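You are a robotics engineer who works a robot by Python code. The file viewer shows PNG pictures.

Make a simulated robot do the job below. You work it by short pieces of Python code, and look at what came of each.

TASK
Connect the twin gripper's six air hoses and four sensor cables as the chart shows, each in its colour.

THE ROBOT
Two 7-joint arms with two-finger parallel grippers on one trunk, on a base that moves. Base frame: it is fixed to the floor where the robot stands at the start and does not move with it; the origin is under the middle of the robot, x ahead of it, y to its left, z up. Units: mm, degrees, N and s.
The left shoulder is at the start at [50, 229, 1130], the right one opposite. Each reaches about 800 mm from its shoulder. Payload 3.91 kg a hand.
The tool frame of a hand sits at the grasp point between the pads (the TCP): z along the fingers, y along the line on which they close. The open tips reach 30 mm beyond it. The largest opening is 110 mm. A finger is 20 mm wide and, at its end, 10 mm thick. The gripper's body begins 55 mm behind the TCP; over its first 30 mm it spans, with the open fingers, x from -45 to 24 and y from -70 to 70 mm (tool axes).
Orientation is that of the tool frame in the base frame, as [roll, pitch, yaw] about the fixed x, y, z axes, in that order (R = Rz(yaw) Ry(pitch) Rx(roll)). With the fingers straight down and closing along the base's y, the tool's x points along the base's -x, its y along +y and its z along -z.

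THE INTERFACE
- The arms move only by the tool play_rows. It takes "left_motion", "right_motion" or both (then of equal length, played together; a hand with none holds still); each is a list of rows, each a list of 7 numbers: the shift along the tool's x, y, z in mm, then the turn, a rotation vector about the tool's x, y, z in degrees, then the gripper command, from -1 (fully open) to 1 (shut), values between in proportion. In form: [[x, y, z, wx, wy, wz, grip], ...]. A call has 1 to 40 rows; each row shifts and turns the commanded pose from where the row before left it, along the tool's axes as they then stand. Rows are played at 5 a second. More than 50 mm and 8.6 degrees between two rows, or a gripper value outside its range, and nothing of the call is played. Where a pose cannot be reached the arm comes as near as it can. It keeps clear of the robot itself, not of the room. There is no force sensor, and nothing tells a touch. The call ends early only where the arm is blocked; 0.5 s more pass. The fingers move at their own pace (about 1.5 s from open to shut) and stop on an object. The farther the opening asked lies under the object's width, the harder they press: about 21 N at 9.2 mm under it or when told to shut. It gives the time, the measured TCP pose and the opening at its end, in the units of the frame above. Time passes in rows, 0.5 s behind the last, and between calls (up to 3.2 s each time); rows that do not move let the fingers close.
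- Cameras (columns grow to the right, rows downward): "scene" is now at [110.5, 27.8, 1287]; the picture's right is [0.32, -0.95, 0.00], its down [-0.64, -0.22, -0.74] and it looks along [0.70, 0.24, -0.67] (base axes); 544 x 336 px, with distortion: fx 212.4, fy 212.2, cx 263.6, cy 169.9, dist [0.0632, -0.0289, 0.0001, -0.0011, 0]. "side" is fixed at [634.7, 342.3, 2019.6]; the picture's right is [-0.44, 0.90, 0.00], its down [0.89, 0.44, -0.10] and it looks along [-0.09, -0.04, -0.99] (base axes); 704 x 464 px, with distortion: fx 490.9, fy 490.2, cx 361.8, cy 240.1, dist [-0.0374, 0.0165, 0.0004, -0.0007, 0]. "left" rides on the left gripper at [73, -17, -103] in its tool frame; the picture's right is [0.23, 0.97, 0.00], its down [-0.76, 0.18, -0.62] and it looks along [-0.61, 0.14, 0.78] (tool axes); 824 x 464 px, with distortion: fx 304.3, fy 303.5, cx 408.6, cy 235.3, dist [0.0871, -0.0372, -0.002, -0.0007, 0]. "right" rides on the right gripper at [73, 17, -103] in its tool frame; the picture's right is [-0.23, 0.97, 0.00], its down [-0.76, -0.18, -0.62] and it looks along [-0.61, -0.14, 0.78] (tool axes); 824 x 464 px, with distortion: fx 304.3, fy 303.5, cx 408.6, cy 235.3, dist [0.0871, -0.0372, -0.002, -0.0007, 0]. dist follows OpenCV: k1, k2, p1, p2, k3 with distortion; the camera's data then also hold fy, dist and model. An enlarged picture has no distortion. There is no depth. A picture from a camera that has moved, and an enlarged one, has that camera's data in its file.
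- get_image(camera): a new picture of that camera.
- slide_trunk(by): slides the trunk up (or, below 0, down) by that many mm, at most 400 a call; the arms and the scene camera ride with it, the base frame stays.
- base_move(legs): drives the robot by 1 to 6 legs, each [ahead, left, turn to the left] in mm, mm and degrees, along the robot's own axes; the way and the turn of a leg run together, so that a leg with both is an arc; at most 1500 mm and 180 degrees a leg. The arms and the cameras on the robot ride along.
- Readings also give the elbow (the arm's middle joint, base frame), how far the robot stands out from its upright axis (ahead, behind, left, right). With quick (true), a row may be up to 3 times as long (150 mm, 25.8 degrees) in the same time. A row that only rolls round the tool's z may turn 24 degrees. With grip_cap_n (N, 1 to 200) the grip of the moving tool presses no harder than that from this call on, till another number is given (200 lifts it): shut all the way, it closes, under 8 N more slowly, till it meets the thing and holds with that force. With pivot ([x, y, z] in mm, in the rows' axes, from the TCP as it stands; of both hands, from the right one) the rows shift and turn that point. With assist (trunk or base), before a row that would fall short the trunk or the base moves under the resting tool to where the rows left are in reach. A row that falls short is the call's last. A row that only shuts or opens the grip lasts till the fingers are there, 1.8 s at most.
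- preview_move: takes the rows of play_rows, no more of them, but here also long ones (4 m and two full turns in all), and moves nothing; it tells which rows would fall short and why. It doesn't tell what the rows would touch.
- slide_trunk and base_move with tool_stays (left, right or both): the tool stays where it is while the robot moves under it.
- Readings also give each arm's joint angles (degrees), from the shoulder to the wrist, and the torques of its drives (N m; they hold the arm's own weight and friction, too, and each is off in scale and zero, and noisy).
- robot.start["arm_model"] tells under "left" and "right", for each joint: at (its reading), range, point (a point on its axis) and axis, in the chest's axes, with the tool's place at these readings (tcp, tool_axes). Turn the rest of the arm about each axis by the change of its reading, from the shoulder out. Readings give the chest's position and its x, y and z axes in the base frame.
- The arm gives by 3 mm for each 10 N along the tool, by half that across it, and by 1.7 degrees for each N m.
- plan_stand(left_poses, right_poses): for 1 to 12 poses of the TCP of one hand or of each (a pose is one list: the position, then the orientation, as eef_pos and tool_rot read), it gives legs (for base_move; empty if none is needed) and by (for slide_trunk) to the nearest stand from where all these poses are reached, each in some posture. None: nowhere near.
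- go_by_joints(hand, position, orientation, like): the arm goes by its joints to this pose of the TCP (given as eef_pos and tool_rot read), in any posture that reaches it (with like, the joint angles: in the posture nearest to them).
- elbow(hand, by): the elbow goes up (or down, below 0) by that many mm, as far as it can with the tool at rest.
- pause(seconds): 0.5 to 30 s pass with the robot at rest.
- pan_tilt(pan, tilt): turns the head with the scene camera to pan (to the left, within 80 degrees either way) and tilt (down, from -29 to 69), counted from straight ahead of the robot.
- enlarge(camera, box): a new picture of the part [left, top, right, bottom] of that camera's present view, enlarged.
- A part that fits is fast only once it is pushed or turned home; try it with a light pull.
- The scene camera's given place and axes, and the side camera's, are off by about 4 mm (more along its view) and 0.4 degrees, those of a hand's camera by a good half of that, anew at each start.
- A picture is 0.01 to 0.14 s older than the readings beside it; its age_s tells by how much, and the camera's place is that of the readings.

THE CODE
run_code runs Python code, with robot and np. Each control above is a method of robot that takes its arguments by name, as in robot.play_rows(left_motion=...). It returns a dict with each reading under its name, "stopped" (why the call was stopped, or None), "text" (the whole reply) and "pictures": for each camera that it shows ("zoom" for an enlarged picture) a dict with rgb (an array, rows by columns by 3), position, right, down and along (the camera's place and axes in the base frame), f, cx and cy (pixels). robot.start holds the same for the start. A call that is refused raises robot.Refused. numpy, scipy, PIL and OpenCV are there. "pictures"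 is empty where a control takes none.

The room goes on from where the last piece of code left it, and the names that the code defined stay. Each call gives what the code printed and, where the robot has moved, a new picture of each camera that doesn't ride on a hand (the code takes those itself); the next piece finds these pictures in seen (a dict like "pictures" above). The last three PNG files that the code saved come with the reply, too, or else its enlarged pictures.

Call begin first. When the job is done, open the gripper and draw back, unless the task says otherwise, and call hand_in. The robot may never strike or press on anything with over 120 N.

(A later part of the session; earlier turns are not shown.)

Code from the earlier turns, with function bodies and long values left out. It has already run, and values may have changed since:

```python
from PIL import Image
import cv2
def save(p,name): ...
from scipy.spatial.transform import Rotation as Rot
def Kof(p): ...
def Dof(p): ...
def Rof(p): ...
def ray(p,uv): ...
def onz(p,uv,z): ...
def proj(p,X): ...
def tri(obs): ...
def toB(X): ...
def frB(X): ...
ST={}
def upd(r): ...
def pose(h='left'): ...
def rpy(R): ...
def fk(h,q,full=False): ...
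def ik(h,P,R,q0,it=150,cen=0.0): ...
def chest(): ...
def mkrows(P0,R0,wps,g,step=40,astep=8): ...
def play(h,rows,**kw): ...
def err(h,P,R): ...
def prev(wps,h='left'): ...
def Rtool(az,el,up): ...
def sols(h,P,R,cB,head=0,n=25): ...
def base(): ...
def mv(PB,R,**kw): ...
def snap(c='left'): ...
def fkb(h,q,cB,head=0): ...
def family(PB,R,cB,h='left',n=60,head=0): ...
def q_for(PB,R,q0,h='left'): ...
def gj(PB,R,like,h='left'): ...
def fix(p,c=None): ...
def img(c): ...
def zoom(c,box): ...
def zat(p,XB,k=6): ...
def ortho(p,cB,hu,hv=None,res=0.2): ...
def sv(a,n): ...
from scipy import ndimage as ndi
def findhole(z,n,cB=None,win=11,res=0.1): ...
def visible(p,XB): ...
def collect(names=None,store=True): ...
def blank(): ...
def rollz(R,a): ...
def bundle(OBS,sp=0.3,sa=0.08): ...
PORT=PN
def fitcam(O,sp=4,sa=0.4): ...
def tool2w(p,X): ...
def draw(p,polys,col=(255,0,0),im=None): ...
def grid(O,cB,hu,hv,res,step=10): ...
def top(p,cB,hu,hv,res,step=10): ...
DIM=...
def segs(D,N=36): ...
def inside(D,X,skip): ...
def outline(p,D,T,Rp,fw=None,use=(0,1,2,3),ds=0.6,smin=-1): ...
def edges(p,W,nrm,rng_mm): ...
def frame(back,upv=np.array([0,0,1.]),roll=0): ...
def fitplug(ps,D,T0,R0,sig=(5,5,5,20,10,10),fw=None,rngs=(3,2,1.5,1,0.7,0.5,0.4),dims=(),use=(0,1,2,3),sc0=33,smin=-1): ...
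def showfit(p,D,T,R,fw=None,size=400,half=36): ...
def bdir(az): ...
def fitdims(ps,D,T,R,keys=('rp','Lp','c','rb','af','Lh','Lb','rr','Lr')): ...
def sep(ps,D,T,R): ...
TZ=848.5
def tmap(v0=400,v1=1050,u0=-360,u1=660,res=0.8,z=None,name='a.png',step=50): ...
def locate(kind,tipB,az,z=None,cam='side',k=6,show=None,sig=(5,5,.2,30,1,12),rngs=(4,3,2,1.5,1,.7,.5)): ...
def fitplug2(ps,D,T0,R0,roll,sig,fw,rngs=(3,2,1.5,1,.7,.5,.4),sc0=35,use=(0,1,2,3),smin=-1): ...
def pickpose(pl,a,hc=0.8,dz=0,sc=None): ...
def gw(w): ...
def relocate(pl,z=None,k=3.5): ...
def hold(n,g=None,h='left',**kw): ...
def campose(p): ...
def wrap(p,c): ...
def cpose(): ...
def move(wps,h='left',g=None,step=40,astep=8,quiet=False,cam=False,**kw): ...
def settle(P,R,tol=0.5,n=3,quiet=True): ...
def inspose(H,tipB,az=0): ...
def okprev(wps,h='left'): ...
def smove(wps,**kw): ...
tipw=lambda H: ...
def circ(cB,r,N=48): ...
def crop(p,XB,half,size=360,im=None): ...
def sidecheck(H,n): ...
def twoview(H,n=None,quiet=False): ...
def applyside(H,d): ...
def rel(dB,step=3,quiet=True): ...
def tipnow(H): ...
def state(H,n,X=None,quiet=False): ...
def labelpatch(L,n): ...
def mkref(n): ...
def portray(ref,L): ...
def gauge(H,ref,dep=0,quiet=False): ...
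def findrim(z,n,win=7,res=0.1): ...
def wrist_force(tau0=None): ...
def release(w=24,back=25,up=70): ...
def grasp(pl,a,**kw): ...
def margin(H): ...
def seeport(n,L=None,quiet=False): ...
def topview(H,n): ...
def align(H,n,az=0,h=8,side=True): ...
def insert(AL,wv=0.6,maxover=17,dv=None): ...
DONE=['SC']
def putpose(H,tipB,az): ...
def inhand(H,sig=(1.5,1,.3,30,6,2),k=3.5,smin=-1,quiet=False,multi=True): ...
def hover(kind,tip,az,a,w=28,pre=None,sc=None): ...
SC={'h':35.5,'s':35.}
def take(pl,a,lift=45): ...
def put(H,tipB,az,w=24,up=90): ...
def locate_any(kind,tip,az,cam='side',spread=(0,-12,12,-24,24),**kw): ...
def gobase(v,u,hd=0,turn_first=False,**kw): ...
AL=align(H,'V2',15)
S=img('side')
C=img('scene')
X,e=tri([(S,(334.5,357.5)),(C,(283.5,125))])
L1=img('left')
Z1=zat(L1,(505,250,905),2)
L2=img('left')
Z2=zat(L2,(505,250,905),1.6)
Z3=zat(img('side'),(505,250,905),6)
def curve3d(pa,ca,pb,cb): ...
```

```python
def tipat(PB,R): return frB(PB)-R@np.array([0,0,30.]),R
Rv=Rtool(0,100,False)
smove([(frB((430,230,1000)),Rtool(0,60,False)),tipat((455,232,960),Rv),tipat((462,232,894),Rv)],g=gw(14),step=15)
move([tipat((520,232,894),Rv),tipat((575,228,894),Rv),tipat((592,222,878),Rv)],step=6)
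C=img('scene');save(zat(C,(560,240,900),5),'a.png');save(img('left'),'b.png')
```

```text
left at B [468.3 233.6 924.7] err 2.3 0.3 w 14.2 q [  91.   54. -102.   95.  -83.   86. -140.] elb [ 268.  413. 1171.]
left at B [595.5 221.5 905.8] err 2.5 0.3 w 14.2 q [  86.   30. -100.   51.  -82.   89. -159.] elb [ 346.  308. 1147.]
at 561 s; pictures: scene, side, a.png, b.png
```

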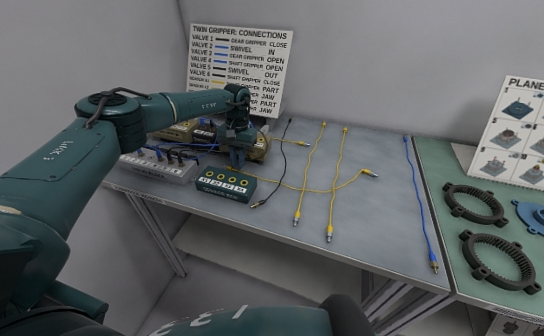

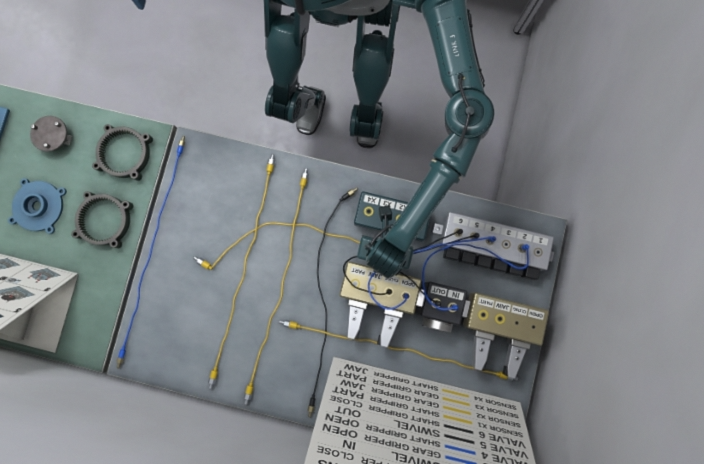

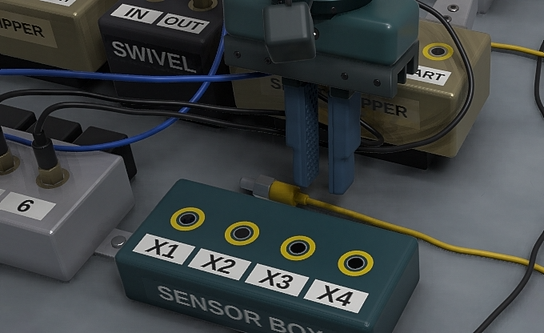

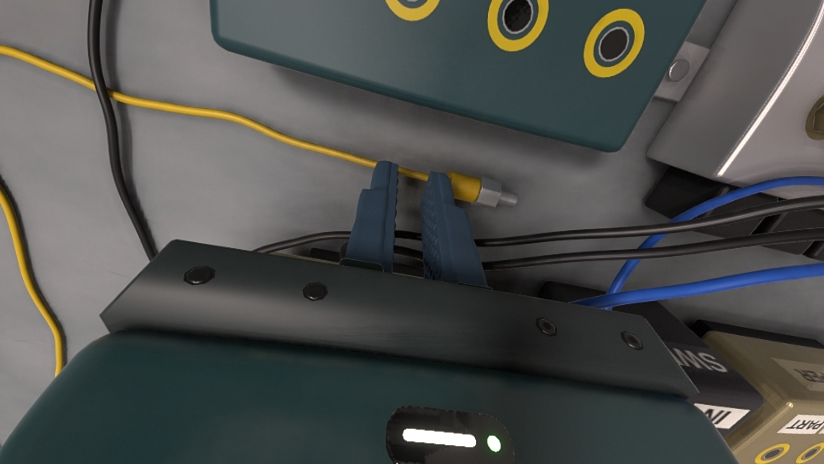

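```python
move([tipat((598,205,862),Rv),tipat((573,205,862),Rv)],step=4)
move([tipat((570,205,900),Rv),tipat((560,205,990),Rv)],step=6)
smove((frB((430,200,1080)),Rtool(0,85,False)))
C=img('scene');save(zat(C,(560,240,900),4),'a.png')
tmap(420,760,50,450,0.7,name='b.png')
```

```text
left at B [577.9 203.7 893.9] err 2.7 0.4 w 14.2 q [  86.   32. -100.   60.  -83.   86. -154.] elb [ 344.  322. 1142.]
left at B [ 567.2  204.5 1017.8] err 2.7 0.4 w 14.3 q [  97.   36.  -96.   66.  -79.   99. -149.] elb [ 331.  339. 1205.]
left at B [ 428.6  198.5 1082.1] err 2.9 0.4 w 14.3 q [ 107.   60.  -90.  115.  -80.   97. -125.] elb [ 230.  432. 1214.]
at 570 s; pictures: scene, side, a.png, b.png
```

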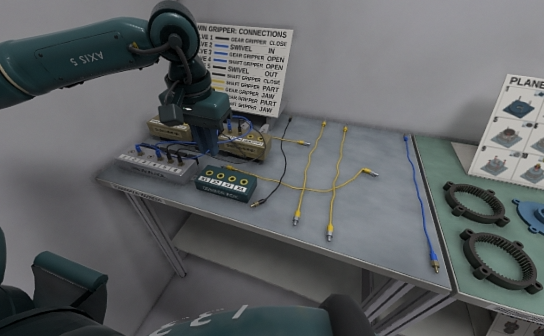

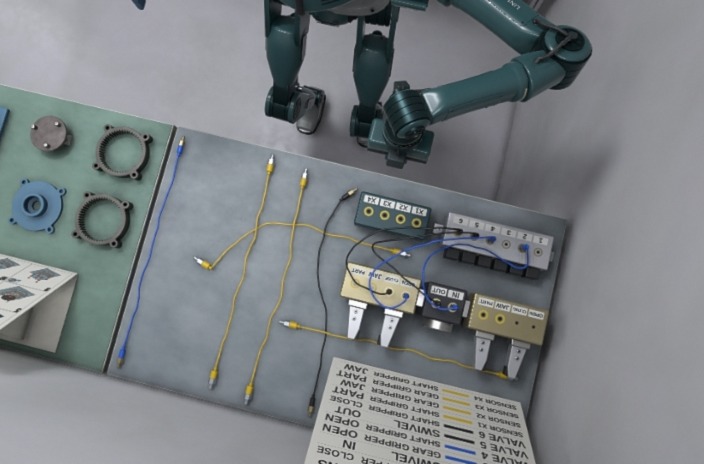

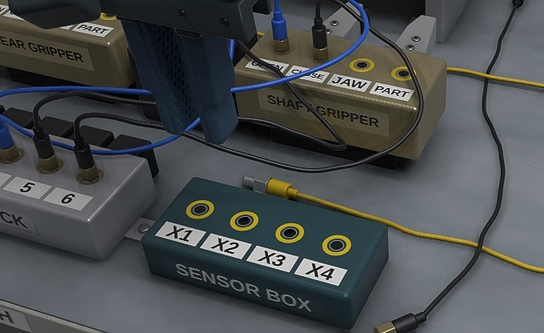

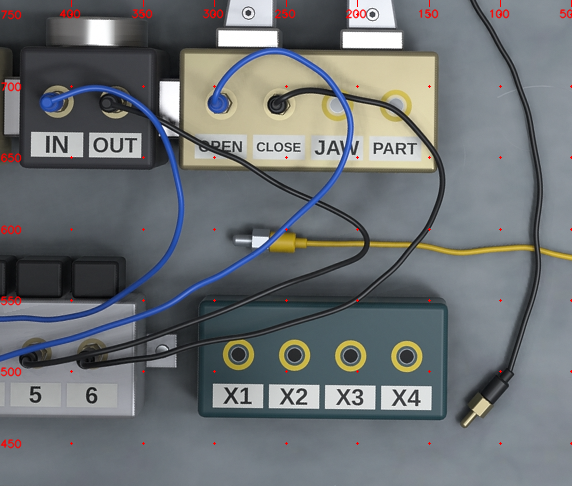

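```python
def hover(kind,tip,az,a,w=28,pre=None,sc=None):
    pl=locate_any(kind,tip,az);im_=pl['im'];P,R=pickpose(pl,a,dz=20,sc=sc or SC[kind])
    if pl['q']<0.35: sv(im_,'a.png');raise RuntimeError('poor fit')
    smove((pre or [])+[(P+[0,0,90],R),(P,R)],g=gw(w))
    pl=relocate(pl);pl['im0']=im_;sv(np.hstack([im_,pl['im']]),'a.png');return pl
gobase(105,-40,-30)
smove((frB((560,60,1120)),Rtool(-90,85,True)))
pl=hover('s',(813,19),-90,52,w=30)
C=img('scene');save(zat(C,(800,120,930),3.5),'b.png')
```

```text
base [108.1  -41.28 -30.3 ] hand [ 587.52  -28.42 1082.  ]
left at B [ 561.2   60.1 1119.8] err 1.2 0.3 w 14.3 q [115.  77. -88. 121. -70. 104. -12.] elb [ 483.  347. 1210.]
plug tip [813.69  19.14 855.9 ] az -89.9 q 0.58
left at B [812.9  66.1 899.8] err 0.8 0.2 w 30.2 q [ 80.  61. -97.  54. -45.  64. -82.] elb [ 538.  273. 1131.]
plug tip [814.76  19.69 855.63] az -89.7 pitch 0.0 q 0.71
at 579 s; pictures: scene, side, a.png, b.png
```

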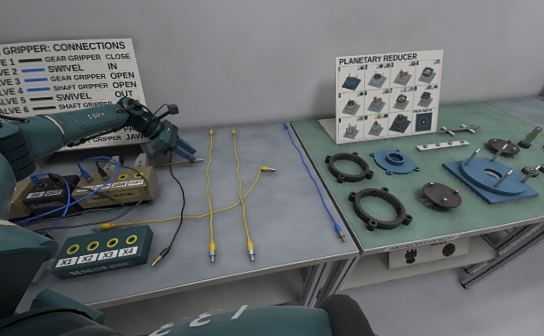

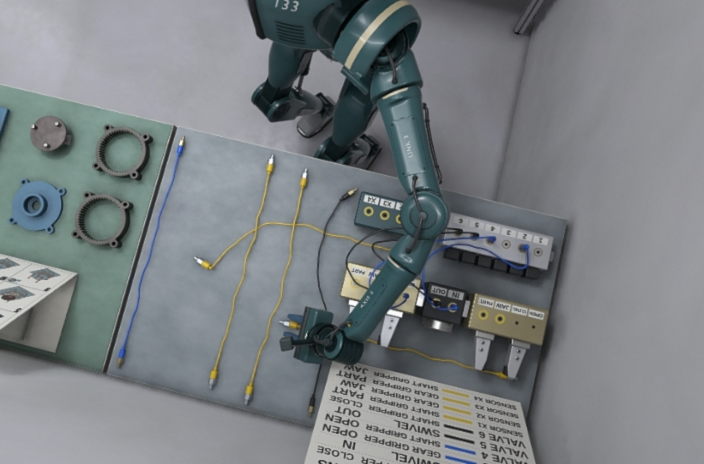

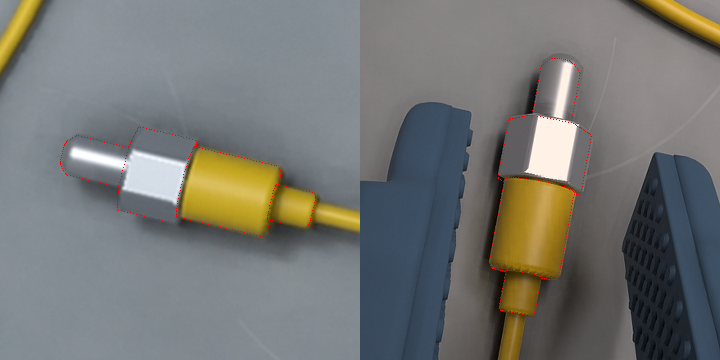

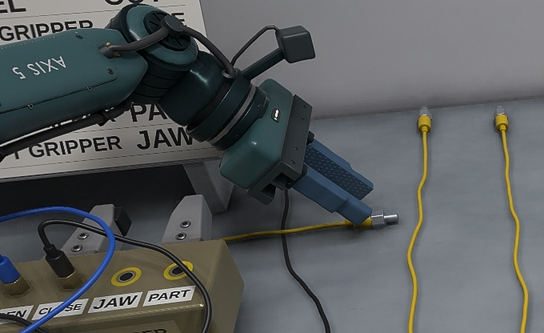

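```python
H=take(pl,52,lift=30)
P,R=pose();smove([(frB((828,-30,920)),R),(frB((835,-150,980)),Rtool(-75,48,True))],step=12)
C=img('scene');save(zat(C,(820,200,900),3),'b.png');S=img('side');save(zat(S,(815,280,860),3),'c.png')
```

```text
plug tip [814.05  20.16 855.62] az -89.9 pitch -0.0 q 0.66
down [-0.78  0.69  2.18] [-0.69  0.97  1.96]
plug tip [814.86  20.07 855.66] az -87.2 pitch 0.0 q 0.63
width 13.5 in hand tip [22.59 -2.15 49.4 ] axis [ 0.78 -0.05  0.62] corner margin 5.0
in hand: change [  0.01   0.02   0.01 -18.5    0.34  -0.05] q 0.59 tip [22.71 -2.09 49.23] axis [ 0.79 -0.04  0.62] w 13.3
left at B [ 833.2 -153.5  979.6] err 3.9 0.4 w 13.3 q [  93.   39. -104.   54.  -53.   47.  -44.] elb [ 572.  160. 1164.]
at 587 s; pictures: scene, side, a.png, b.png, c.png
```

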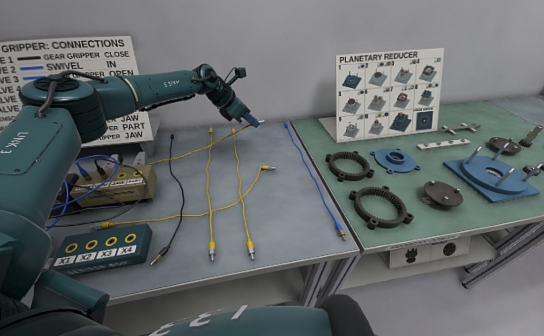

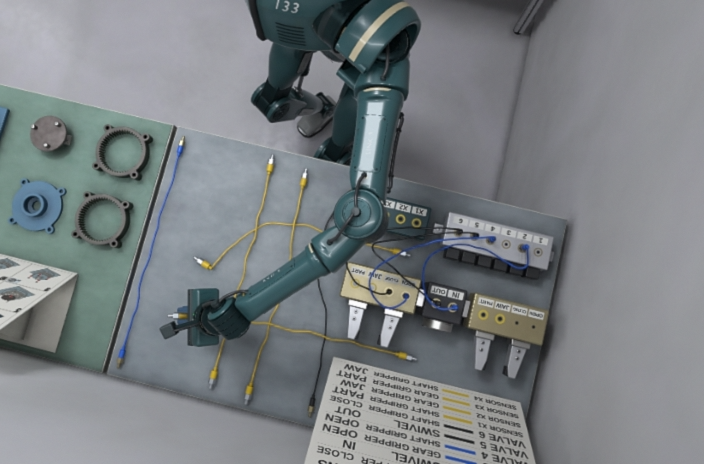

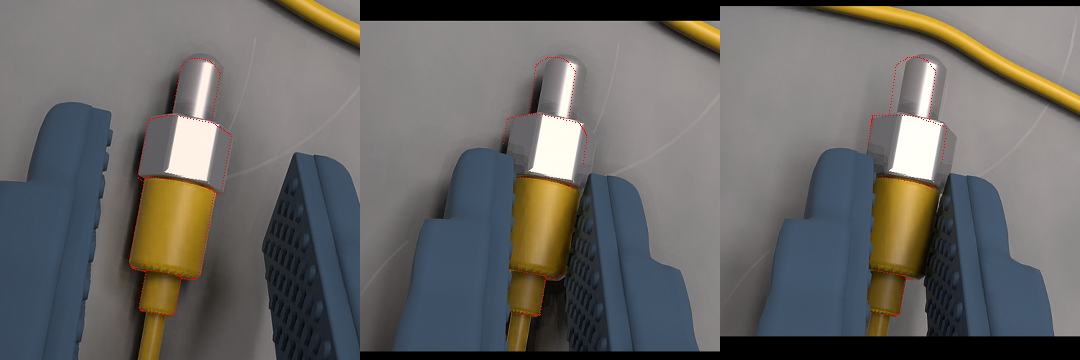

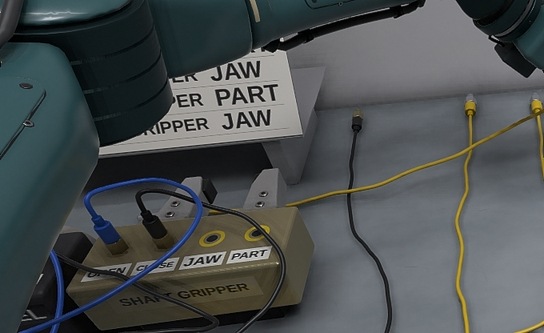

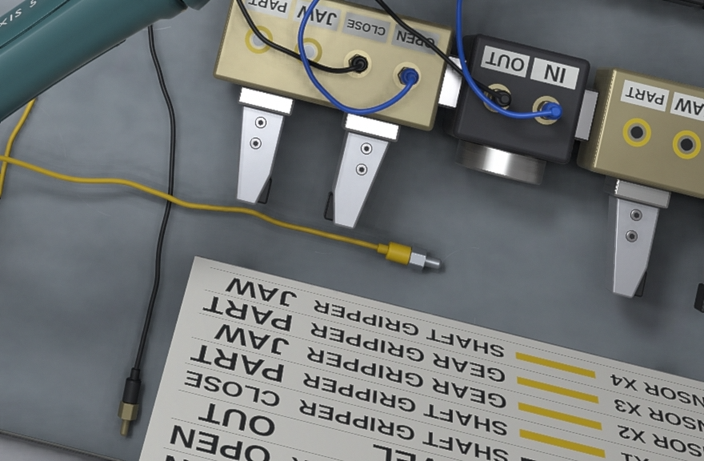

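```python
DIM['s'].update(Lp=14.,rp=4.05)
upd(robot.slide_trunk(by=100))
R2=Rtool(-50,35,True)
smove([(frB((828,0,1200)),R2),(frB((822,110,1330)),R2),(frB((820,150,1440)),R2)],step=12)
upd(robot.pause(seconds=1.5))
def centre(H):
    d=-H['R'][:,0];d1=d*[1,0,1];d1/=np.linalg.norm(d1);T=H['T']*[1,0,1]
    return dict(H,T=T,R=Rot.from_rotvec(np.cross(d,d1)).as_matrix()@H['R'])
H=centre(H);H['T']=H['T']-H['R'][:,0]*0.8;H=inhand(H,sig=(1.5,.4,.2,30,2,.7));sv(H['im'],'a.png')
```

```text
left at B [ 817.1  151.  1437.5] err 3.9 0.3 w 13.2 q [136.  67. -98.  58. -68.  80. -25.] elb [ 490.  322. 1355.]
in hand: change [ -0.09  -0.01   0.04 -25.05   0.03   0.07] q 0.87 tip [23.44 -0.06 49.74] axis [ 0.79 -0.    0.62] w 13.2
at 601 s; pictures: scene, side, a.png
```

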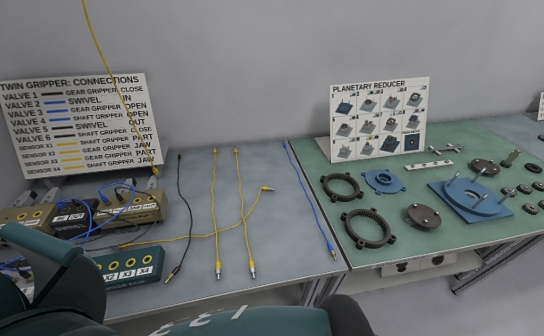

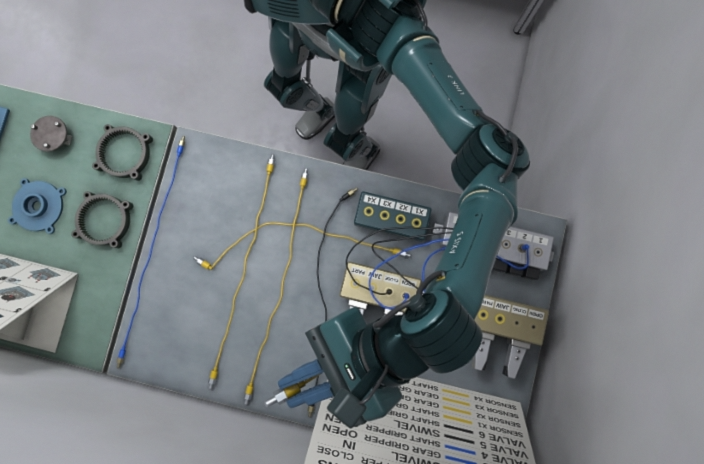

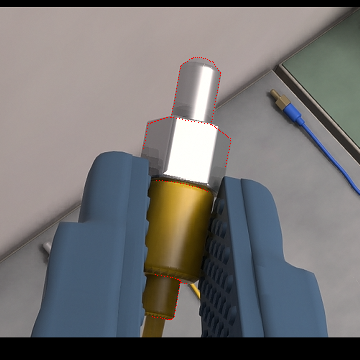

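```python
P,R=pose();smove([(P+[0,0,45],R),(frB((780,0,1480)),R),(frB((660,-150,1480)),Rtool(-70,45,True))],step=12)
gobase(45,-150,0)
smove([(frB((520,-40,1480)),Rtool(-120,80,True)),inspose(H,(510,-120,1400),0)],step=12,astep=6)
upd(robot.pause(seconds=3));blank()
```

```text
left at B [ 662.3 -153.3 1478.7] err 4.2 0.4 w 13.2 q [137.  38. -98.  70. -59.  78.  -2.] elb [ 505.  194. 1445.]
base [  43.07 -150.34    0.9 ] hand [ 576.69   38.36 1479.4 ]
PREVIEW: left hand would fall short: row 3, 4 (row 3: joint 3, 6 at its end (1 is at the shoulder); short by 16.0 mm and 14.0 degrees; another posture of the arm reaches the last pose; with assist the robot looks for a place from which the rows are in reach)
Traceback (most recent call last):
  File "code90", line 4, in <module>
    smove([(frB((520,-40,1480)),Rtool(-120,80,True)),inspose(H,(510,-120,1400),0)],step=12,astep=6)
    ~~~~~^^^^^^^^^^^^^^^^^^^^^^^^^^^^^^^^^^^^^^^^^^^^^^^^^^^^^^^^^^^^^^^^^^^^^^^^^^^^^^^^^^^^^^^^^^
  File "code28", line 9, in smove
    if not okprev(wps): raise RuntimeError('not in reach')
                        ^^^^^^^^^^^^^^^^^^^^^^^^^^^^^^^^^^
RuntimeError: not in reach
at 612 s; pictures: scene, side
```

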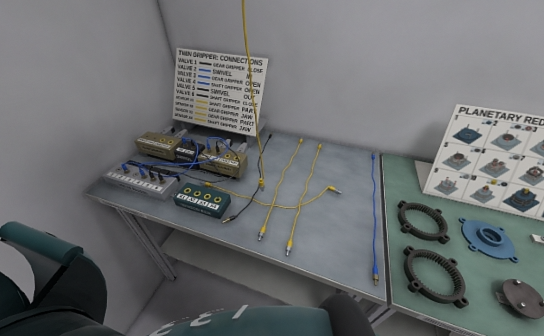

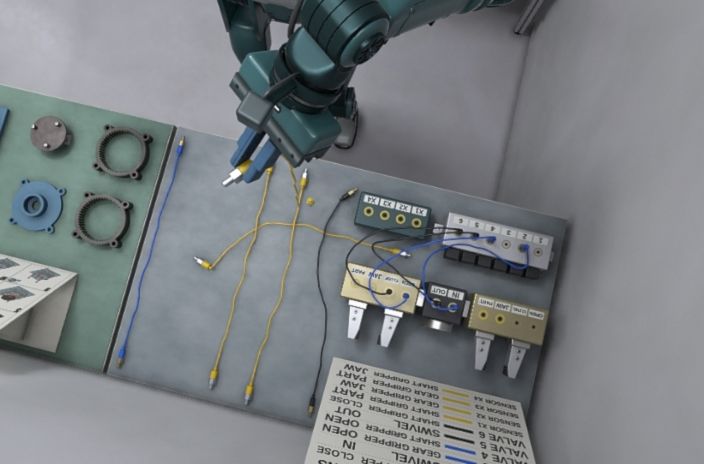

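```python
S=img('side');C=img('scene');X,e=tri([(S,(311,202)),(C,(262,194))]);print(toB(X),e)
P,R=pose();off=toB(X)-toB(P);print(off)
tgt=np.array([530,-200,TZ+25])-off
smove([(frB(tgt+[0,0,50]),R),(frB(tgt),R)],step=8)
upd(robot.pause(seconds=3))
smove([(frB(tgt+[0,10,-40]),R),(frB(tgt+[0,80,-100]),R),(frB((520,20,1200)),Rtool(-90,80,True))],step=10)
upd(robot.slide_trunk(by=-100,tool_stays='left'))
gobase(25,-130,0,tool_stays='left')
smove([inspose(H,(520,130,1030),5),inspose(H,PORT['X3']+[0,0,50],5),inspose(H,PORT['X3']+[0,0,22],5)],step=15)
AL=align(H,'X3',5)
tmap(400,800,-300,400,0.8,name='b.png')
```

```text
[536.73  30.44 940.38] [8.101103456620855, 8.101103456620924]
[ -39.96   -7.92 -539.02]
left at B [ 570.9 -192.9 1412.6] err 1.3 0.3 w 13.2 q [ 134.   14. -100.   74.  -66.   61.   24.] elb [ 311.  136. 1471.]
left at B [ 521.5   19.6 1200.9] err 1.8 0.1 w 13.2 q [ 119.   40. -108.   92.  -61.   83.  -42.] elb [ 308.  264. 1372.]
base [  24.18 -131.59    0.8 ] hand [ 521.75   19.8  1200.9 ]
left at B [492.1 203.6 958.2] err 2.2 0.1 w 13.2 q [ 105.   78. -125.  129. -155.   52.  -97.] elb [ 146.  394. 1170.]
in hand: change [-0.29 -0.01  0.01 -4.95 -1.4  -0.02] q 0.79 tip [23.22 -0.07 50.64] axis [ 0.77 -0.    0.64] w 13.2
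port X3 seen off by [ 0.54 -0.99  0.75] score 0.81
tip rel (hand cam) [-0.08 -1.92  8.  ] margin 5.2
top view: tip rel [ 3.71 -2.04  8.83] vs kinematics [3.25 0.87 0.08] q 0.47
at 646 s; pictures: scene, side, a.png, b.png
```

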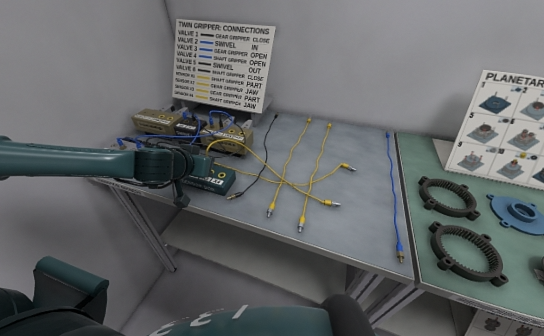

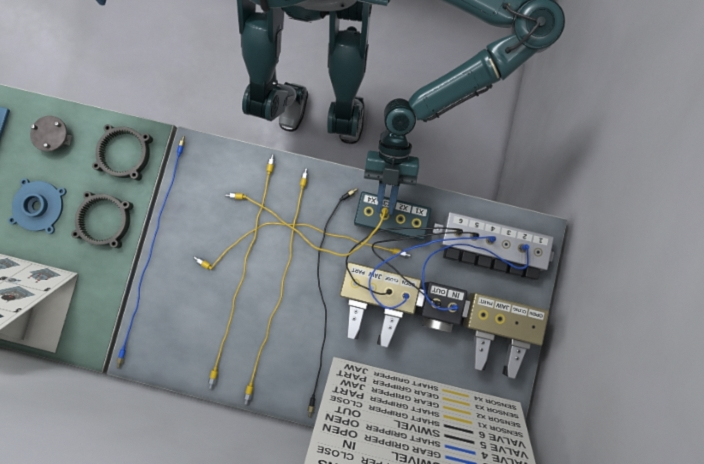

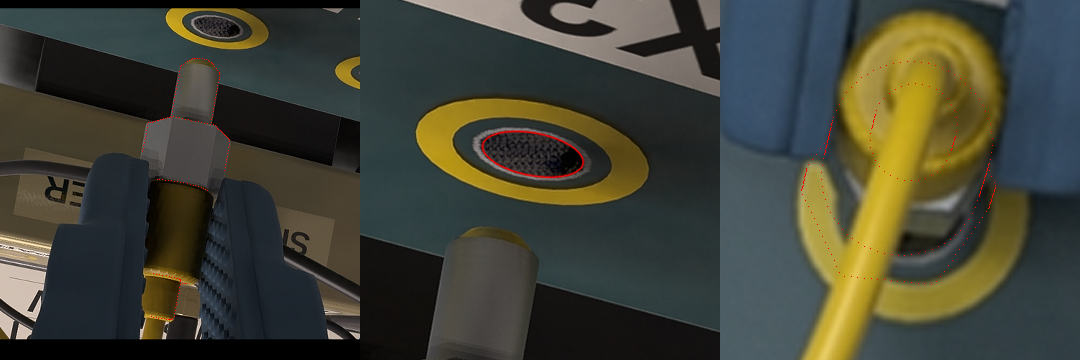

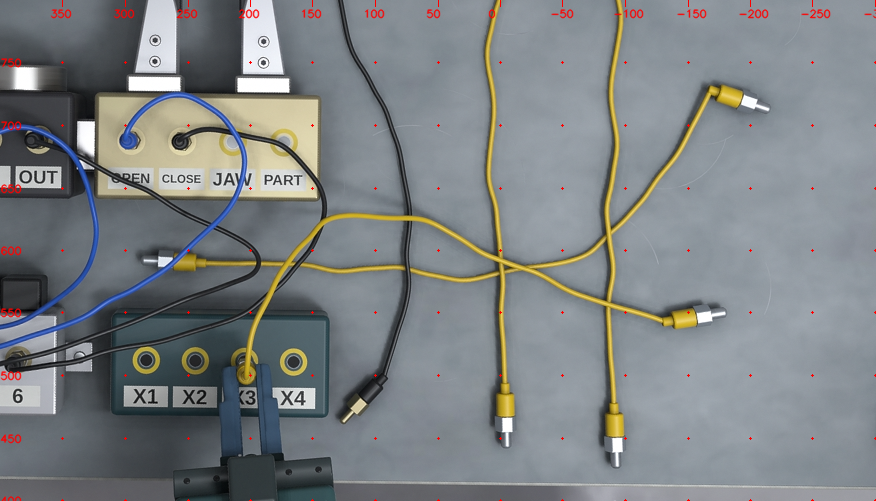

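```python
def topview(H,n):
    Pt,Rt=cpose();D=DIM[H['kind']];T=Rt@H['T']+Pt;a=Rt@H['R'][:,0];s3=D['Lp']+D['Lh']+D['Lb']-0.5
    cB=toB(T+a*s3);s=zat(img('side'),cB,6);res=0.1;O=ortho(s,cB,14,res=res);G=np.sqrt(ndi.gaussian_filter(O.astype('f4'),(2,2,0))+4)
    gy,gx=np.gradient(G,axis=(0,1));an=np.linspace(0,2*np.pi,60,endpoint=False);r=(D['rb']-0.1)/res
    ii,jj=np.meshgrid(np.arange(-40,41)+140.,np.arange(-25,26)+140.,indexing='ij');sc=0
    for t in an:
        y=np.round(ii+r*np.sin(t)).astype(int);x=np.round(jj+r*np.cos(t)).astype(int)
        sc=sc+np.minimum(np.linalg.norm(gy[y,x]*np.sin(t)+gx[y,x]*np.cos(t),axis=-1),0.35)
    k=np.unravel_index(sc.argmax(),sc.shape);i,j=ii[k],jj[k];d=np.array([-(i-140)*res,-(j-140)*res,0])
    im=cv2.resize(O,(360,360),interpolation=cv2.INTER_CUBIC);f=360/281
    for t in an: cv2.circle(im,(int((j+r*np.cos(t))*f),int((i+r*np.sin(t))*f)),1,(255,0,0),-1)
    return d,sc.max()/60/0.35,im,toB(T)+d
AL=align(AL['H'],'X3',5)
```

```text
in hand: change [-0.01 -0.01  0.01  1.26 -0.04 -0.03] q 0.84 tip [23.22 -0.06 50.66] axis [ 0.77 -0.    0.64] w 13.2
port X3 seen off by [0.26 0.2  0.66] score 0.70
tip rel (hand cam) [0.56 0.01 7.24] margin 5.2
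top view: tip rel [-0.78 -0.49  7.89] vs kinematics [-1.6 -0.7  0. ] q 0.93
at 647 s; pictures: scene, side, a.png
```

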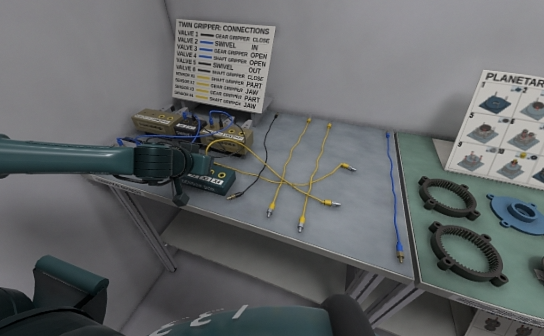

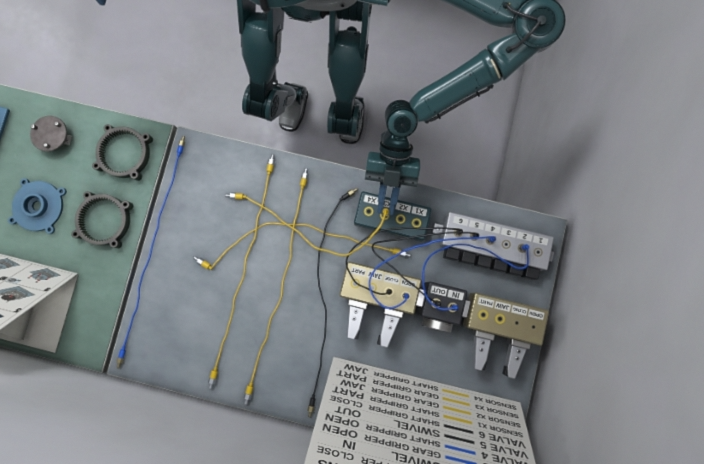

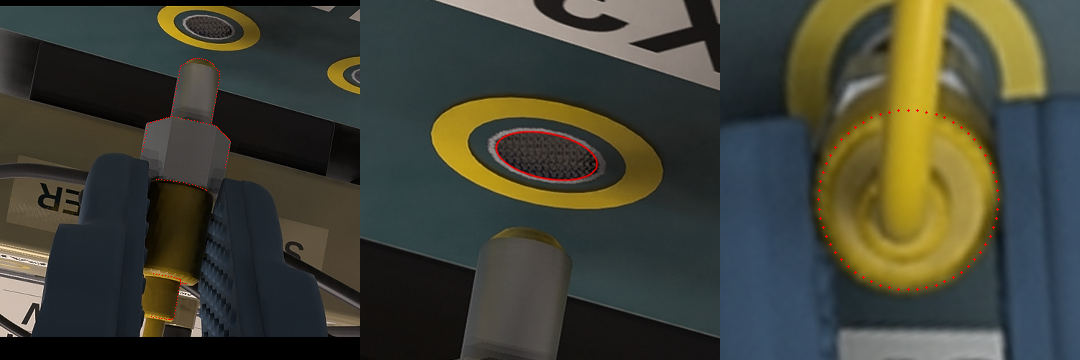

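```python
ok=insert(AL,wv=0.5)
```

```text
depth -3.9 hole-axis [ 0.16 -0.81  0.  ] match 0.99 tilt [-0.2   0.16] slip [ 0.01 -0.01 -0.2  -0.04] q 0.83 w 13.2
depth -3.9 hole-axis [-0.03  0.13 -0.  ] match 0.98 tilt [-0.26  0.2 ] slip [ 0.01 -0.02 -0.05 -0.  ] q 0.85 w 13.2
cmd,depth,slip,pitch [(0.1, 0.5, 0.0, 0.4), (4.1, 2.9, 0.0, 0.1), (8.1, 6.6, 0.0, -0.1), (11.1, 8.1, 0.0, -0.2), (14.1, 9.2, 0.0, -0.1), (17.1, 10.1, 0.0, -0.1), (20.1, 14.0, 0.1, -0.0)] tau [3.15, -2.21, 3.09, 0.2, 0.43, -0.59, 0.01]
depth 14.1 hole-axis [ 0.02 -0.09 -0.  ] match 0.96 tilt [ 0.15 -0.22] slip [ 0.09  0.11 -0.06 -0.38] q 0.93 w 12.9
pull tau [9.89, 0.02, 8.81, 0.81, -1.13, -0.06, -0.07]
SEATED X3
at 657 s; pictures: scene, side, a.png
```

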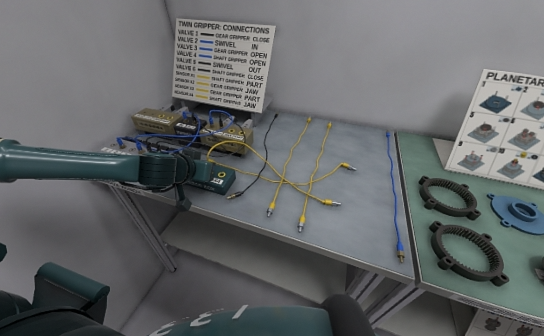

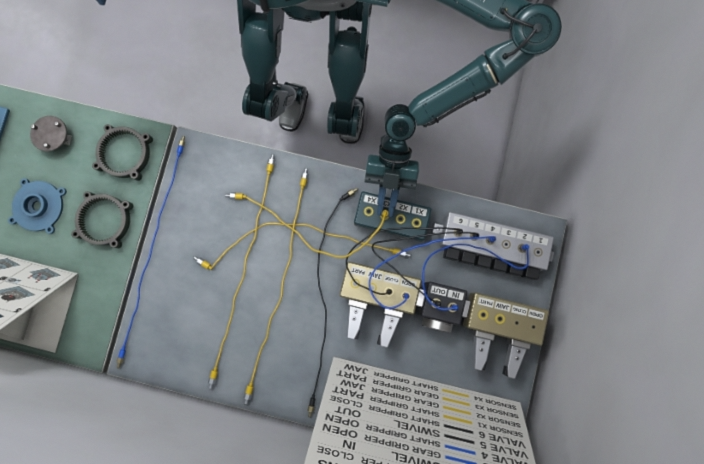

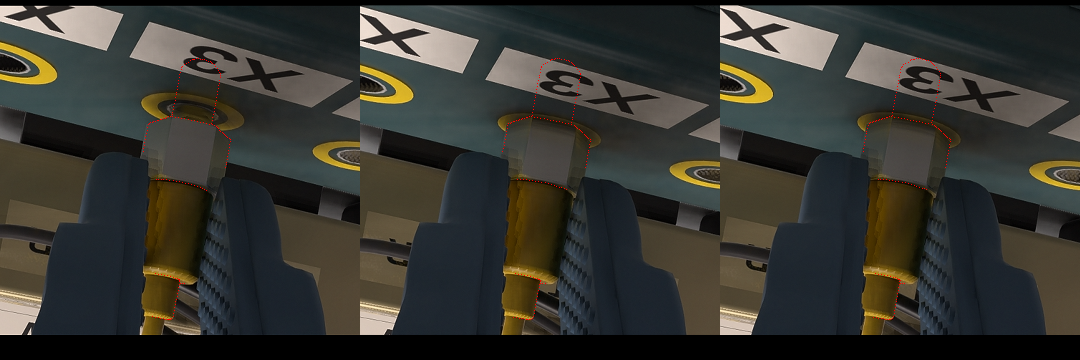

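```python
release(w=25);DONE.append('X3')
smove([(frB((440,150,1080)),Rtool(5,65,False)),(frB((430,0,1100)),Rtool(-80,90,True))])
SC['s']=35.8
pl=hover('s',(551,-180),-80,38,w=30)
def take(pl,a,lift=45):
    H=grasp(pl,a,sc=SC[pl['kind']],hc=-0.5);im0=H['im']
    P,R=pose();move((P+[0,0,lift],R),step=12,quiet=True)
    if abs(H['T'][1])>0.8 and ST['left_width']<(12.3 if H['kind']=='h' else 14.3): H=centre(H)
    H=inhand(H,sig=(1.5,.5,.2,30,2,1));sv(np.hstack([pl['im'],im0,H['im']]),'a.png');return H
if pl['q']>0.5: H=take(pl,38)
```

```text
left at B [ 430.5    0.5 1098.8] err 1.4 0.4 w 25.0 q [ 118.   36. -100.  107.  -66.   90.  -12.] elb [ 296.  269. 1280.]
plug tip [ 551.36 -180.24  855.38] az -80.5 q 0.59
left at B [ 545.1 -129.5  895. ] err 3.0 0.3 w 29.9 q [ 73.  31. -91.  84. -66.  36. -49.] elb [ 330.  241. 1075.]
plug tip [ 551.98 -180.02  855.66] az -80.3 pitch 0.1 q 0.76
plug tip [ 553.52 -179.9   855.58] az -80.1 pitch -0.2 q 0.75
down [-0.72  0.46  1.85] [-0.91 -0.56  1.68]
plug tip [ 552.12 -179.24  855.89] az -80.6 pitch 0.3 q 0.88
width 13.4 in hand tip [15.89  0.08 53.09] axis [0.62 0.01 0.79] corner margin 6.1
in hand: change [0.06 0.   0.   0.51 0.57 0.06] q 0.98 tip [16.19  0.07 52.76] axis [0.62 0.01 0.78] w 13.4
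at 671 s; pictures: scene, side, a.png
```

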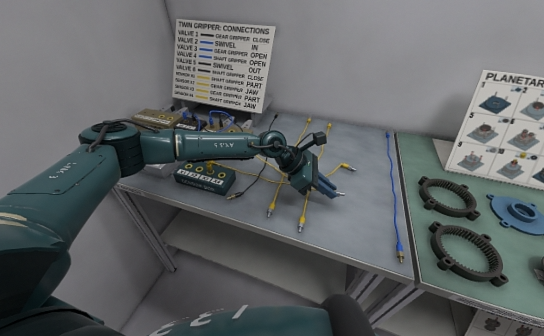

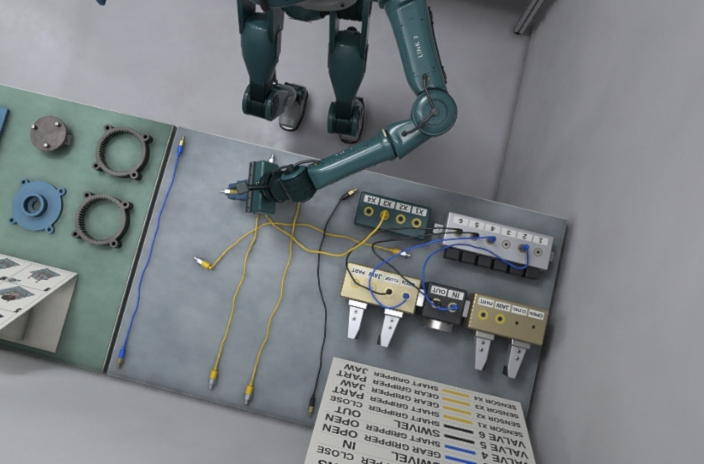

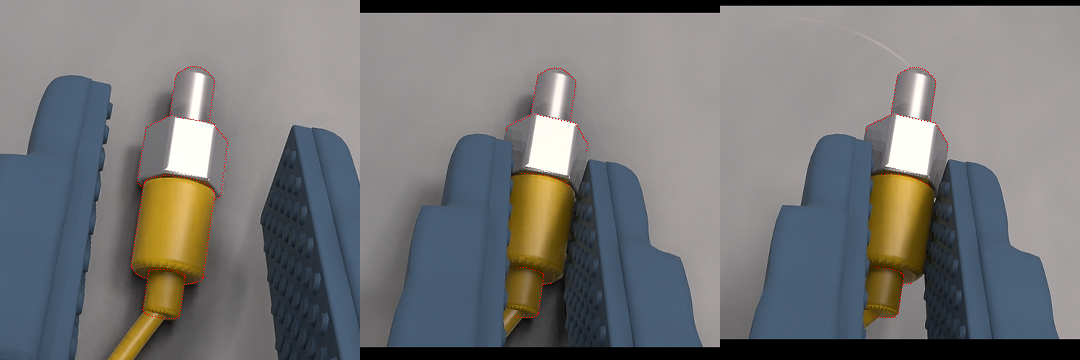

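```python
smove([(frB((545,-60,1050)),Rtool(-90,65,True)),(frB((550,80,1190)),Rtool(50,85,False)),inspose(H,(570,200,1180),10)],step=20)
gobase(65,-60,0)
smove([inspose(H,(660,430,1080),8),inspose(H,PORT['GP']+[0,0,60],8),inspose(H,PORT['GP']+[0,0,22],8)],step=15)
AL=align(H,'GP',8)
tmap(420,800,50,640,0.8,name='b.png')
```

```text
left at B [ 548.2  195.3 1232.6] err 2.5 0.2 w 13.2 q [ 123.   58.  -93.   98.  -98.   87. -131.] elb [ 218.  350. 1257.]
base [ 63.58 -58.8    0.9 ] hand [ 589.42  266.96 1232.3 ]
left at B [ 670.7  463.4 1001.5] err 1.3 0.3 w 13.2 q [  96.   65. -101.   70.  -95.   48. -165.] elb [ 251.  447. 1168.]
in hand: change [-0.11  0.    0.03 -1.63  0.55  0.25] q 0.91 tip [16.55 -0.08 52.61] axis [0.63 0.   0.77] w 13.2
port GP seen off by [0.35 0.51 0.72] score 0.68
tip rel (hand cam) [-2.16 -0.72  7.18] margin 6.3
top view: tip rel [-1.51 -1.01  7.9 ] vs kinematics [ 0.3 -0.8  0. ] q 0.91
at 684 s; pictures: scene, side, a.png, b.png
```

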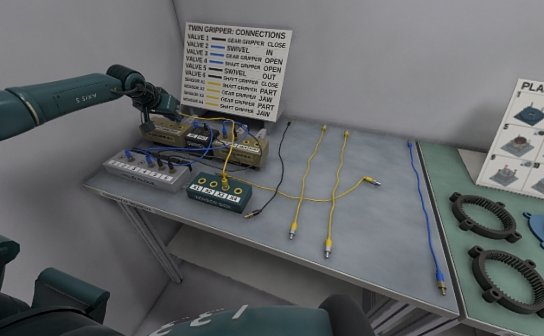

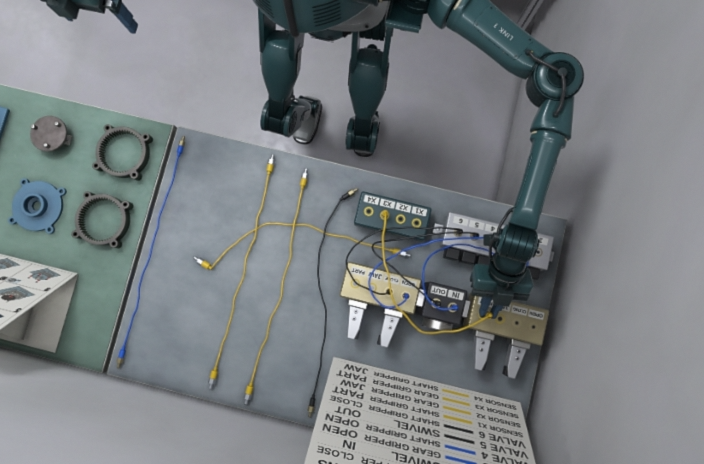

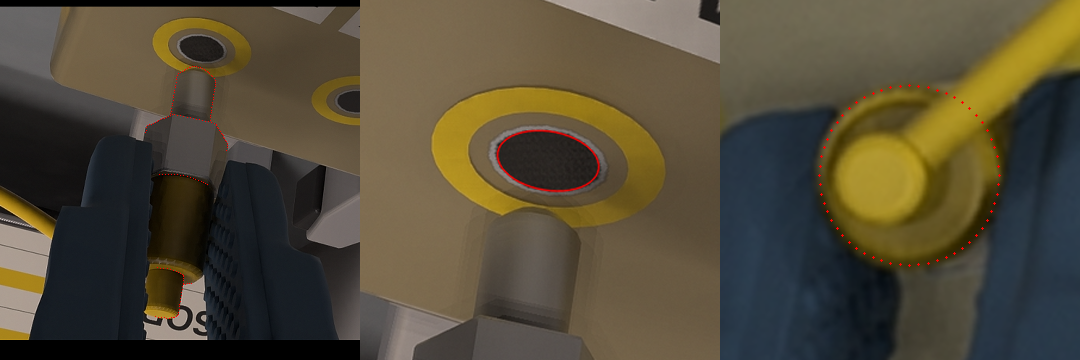

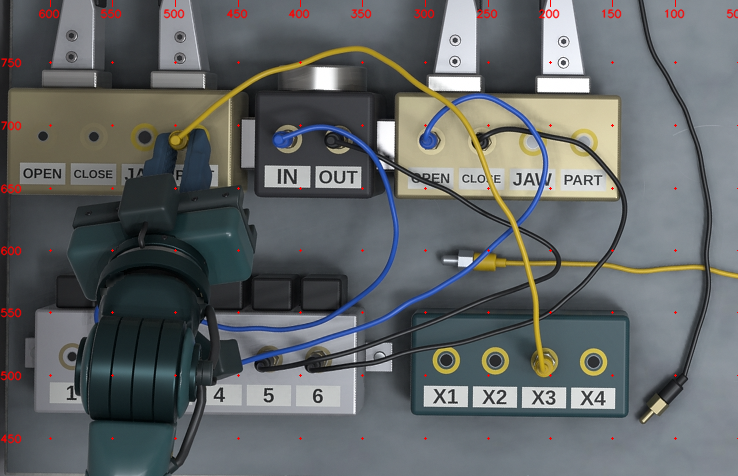

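```python
if insert(AL,wv=0.5):
    release(w=25);DONE.append('GP');Image.open('a.png').save('c.png')
    smove([(frB((540,380,1140)),Rtool(5,70,False)),(frB((430,200,1130)),Rtool(0,85,False))])
    tmap(400,1050,-350,640,0.9,name='b.png')
```

```text
depth -4.3 hole-axis [-0.13  0.5  -0.  ] match 0.95 tilt [0.82 0.56] slip [ 0.09 -0.01  0.5   0.11] q 0.87 w 13.2
cmd,depth,slip,pitch [(-0.3, -0.9, 0.0, -0.8), (3.7, 2.4, -0.0, 0.6), (7.7, 4.9, -0.0, 0.6), (10.7, 7.9, -0.0, 0.7), (13.7, 8.6, -0.0, 0.7), (16.7, 9.8, -0.0, 0.8), (19.7, 13.9, 0.0, 0.2)] tau [6.02, -1.07, 3.83, -0.67, 0.06, -0.03, -0.06]
depth 13.9 hole-axis [ 0.02 -0.07  0.  ] match 0.93 tilt [1.51 0.43] slip [ 0.04  0.01  0.16 -0.25] q 0.94 w 13.3
pull tau [15.56, 1.15, 9.48, -1.28, -0.63, -1.48, -0.01]
SEATED GP
left at B [ 430.1  201.1 1131. ] err 1.5 0.6 w 25.2 q [ 118.   62.  -90.  119.  -70.  103. -122.] elb [ 248.  435. 1236.]
at 698 s; pictures: scene, side, a.png, c.png, b.png
```

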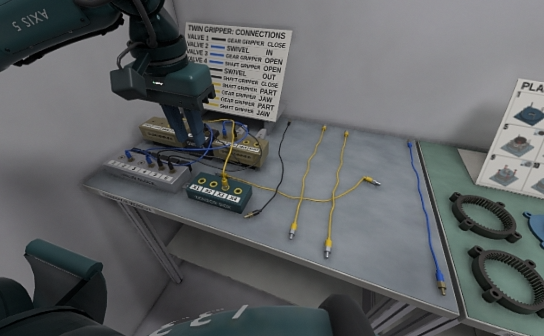

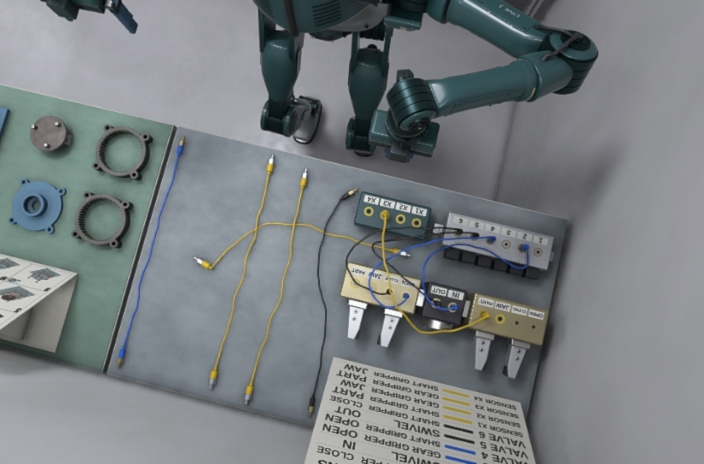

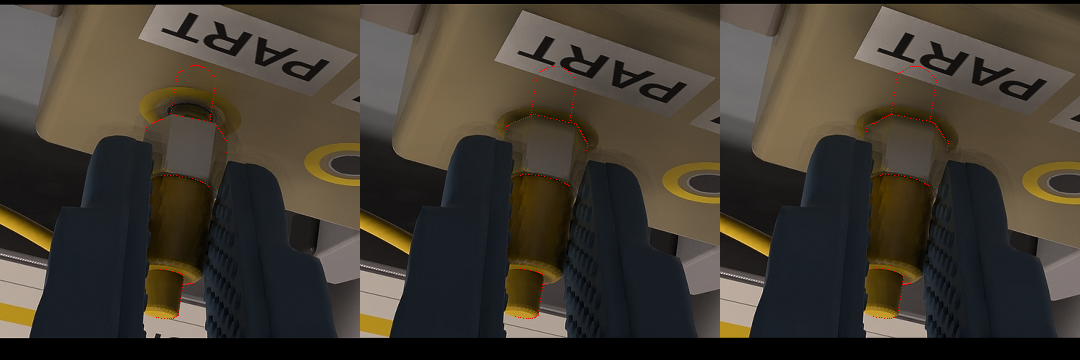

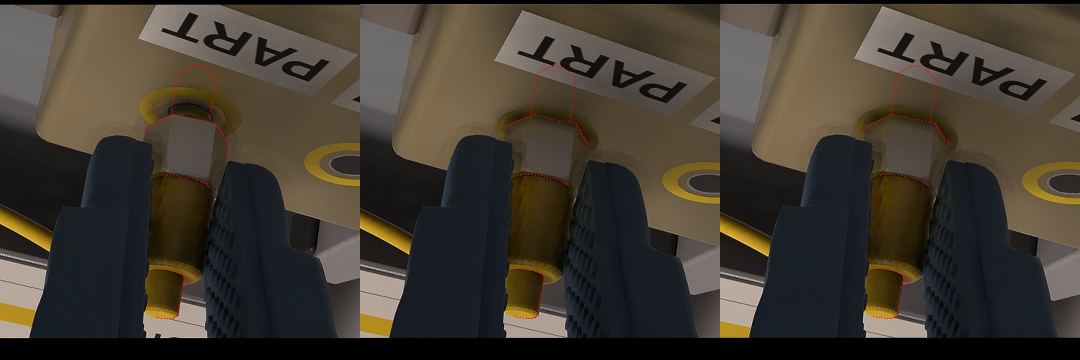

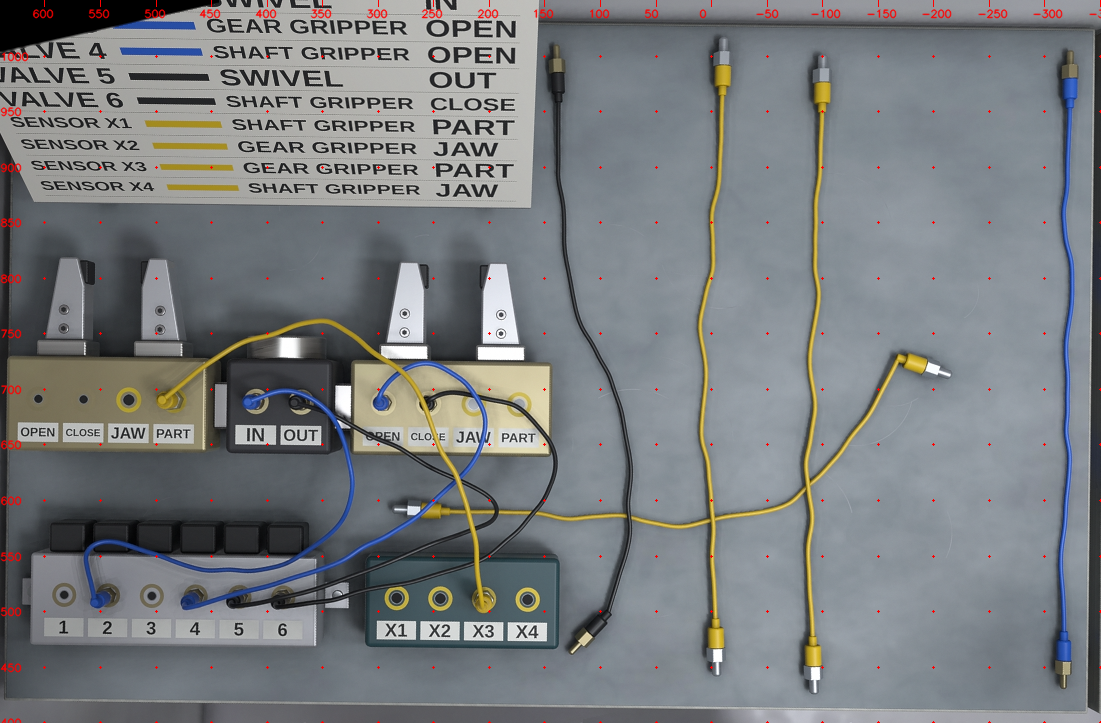

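```python
gobase(95,20,-30)
smove((frB((470,140,1110)),Rtool(0,90,False)))
pl=hover('s',(444,-3),180,45,w=30)
assert pl['q']>0.5
H=take(pl,45)
smove([(frB((500,-3,1040)),Rtool(180,55,True)),(frB((540,-3,1150)),Rtool(180,88,True))],step=15)
gobase(50,-150,0,tool_stays='left')
upd(robot.slide_trunk(by=100))
smove([inspose(H,(630,-10,1290),0),inspose(H,(630,-20,1410),0)],step=10)
upd(robot.pause(seconds=2))
```

```text
base [ 97.62  13.92 -29.3 ] hand [ 543.34   60.73 1130.5 ]
left at B [ 469.   140.5 1108.4] err 1.9 0.4 w 25.2 q [121.  80. -88. 137. -62. 108. -89.] elb [ 455.  424. 1201.]
plug tip [442.33  -4.19 855.35] az -178.6 q 0.55
left at B [493.6  -2.  901.4] err 4.1 0.3 w 30.3 q [  83.   48. -104.   95.  -52.   84. -111.] elb [ 551.  272. 1131.]
plug tip [442.15  -3.44 855.57] az -178.9 pitch -0.1 q 0.81
plug tip [441.59  -2.75 855.55] az -179.0 pitch -0.1 q 0.78
down [-0.48 -1.93  1.7 ] [ 0.36 -1.49  2.72]
plug tip [442.41  -4.84 855.53] az -179.3 pitch -0.1 q 0.75
width 13.4 in hand tip [20.18 -0.04 51.41] axis [0.71 0.   0.71] corner margin 6.2
in hand: change [0.12 0.01 0.01 1.88 0.68 0.07] q 0.95 tip [20.39 -0.07 51.03] axis [0.72 0.   0.7 ] w 13.3
left at B [ 542.4   -3.6 1149. ] err 2.7 0.5 w 13.3 q [119.  48. -94. 106. -64. 102. -90.] elb [ 527.  291. 1268.]
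base [  52.54 -145.9    -0.1 ] hand [ 542.77   -6.03 1150.3 ]
left at B [ 607.3  -19.5 1459.2] err 1.1 0.1 w 13.3 q [ 131.   25.  -88.   75.  -94.   89. -130.] elb [ 318.  199. 1453.]
at 731 s; pictures: scene, side, a.png
```

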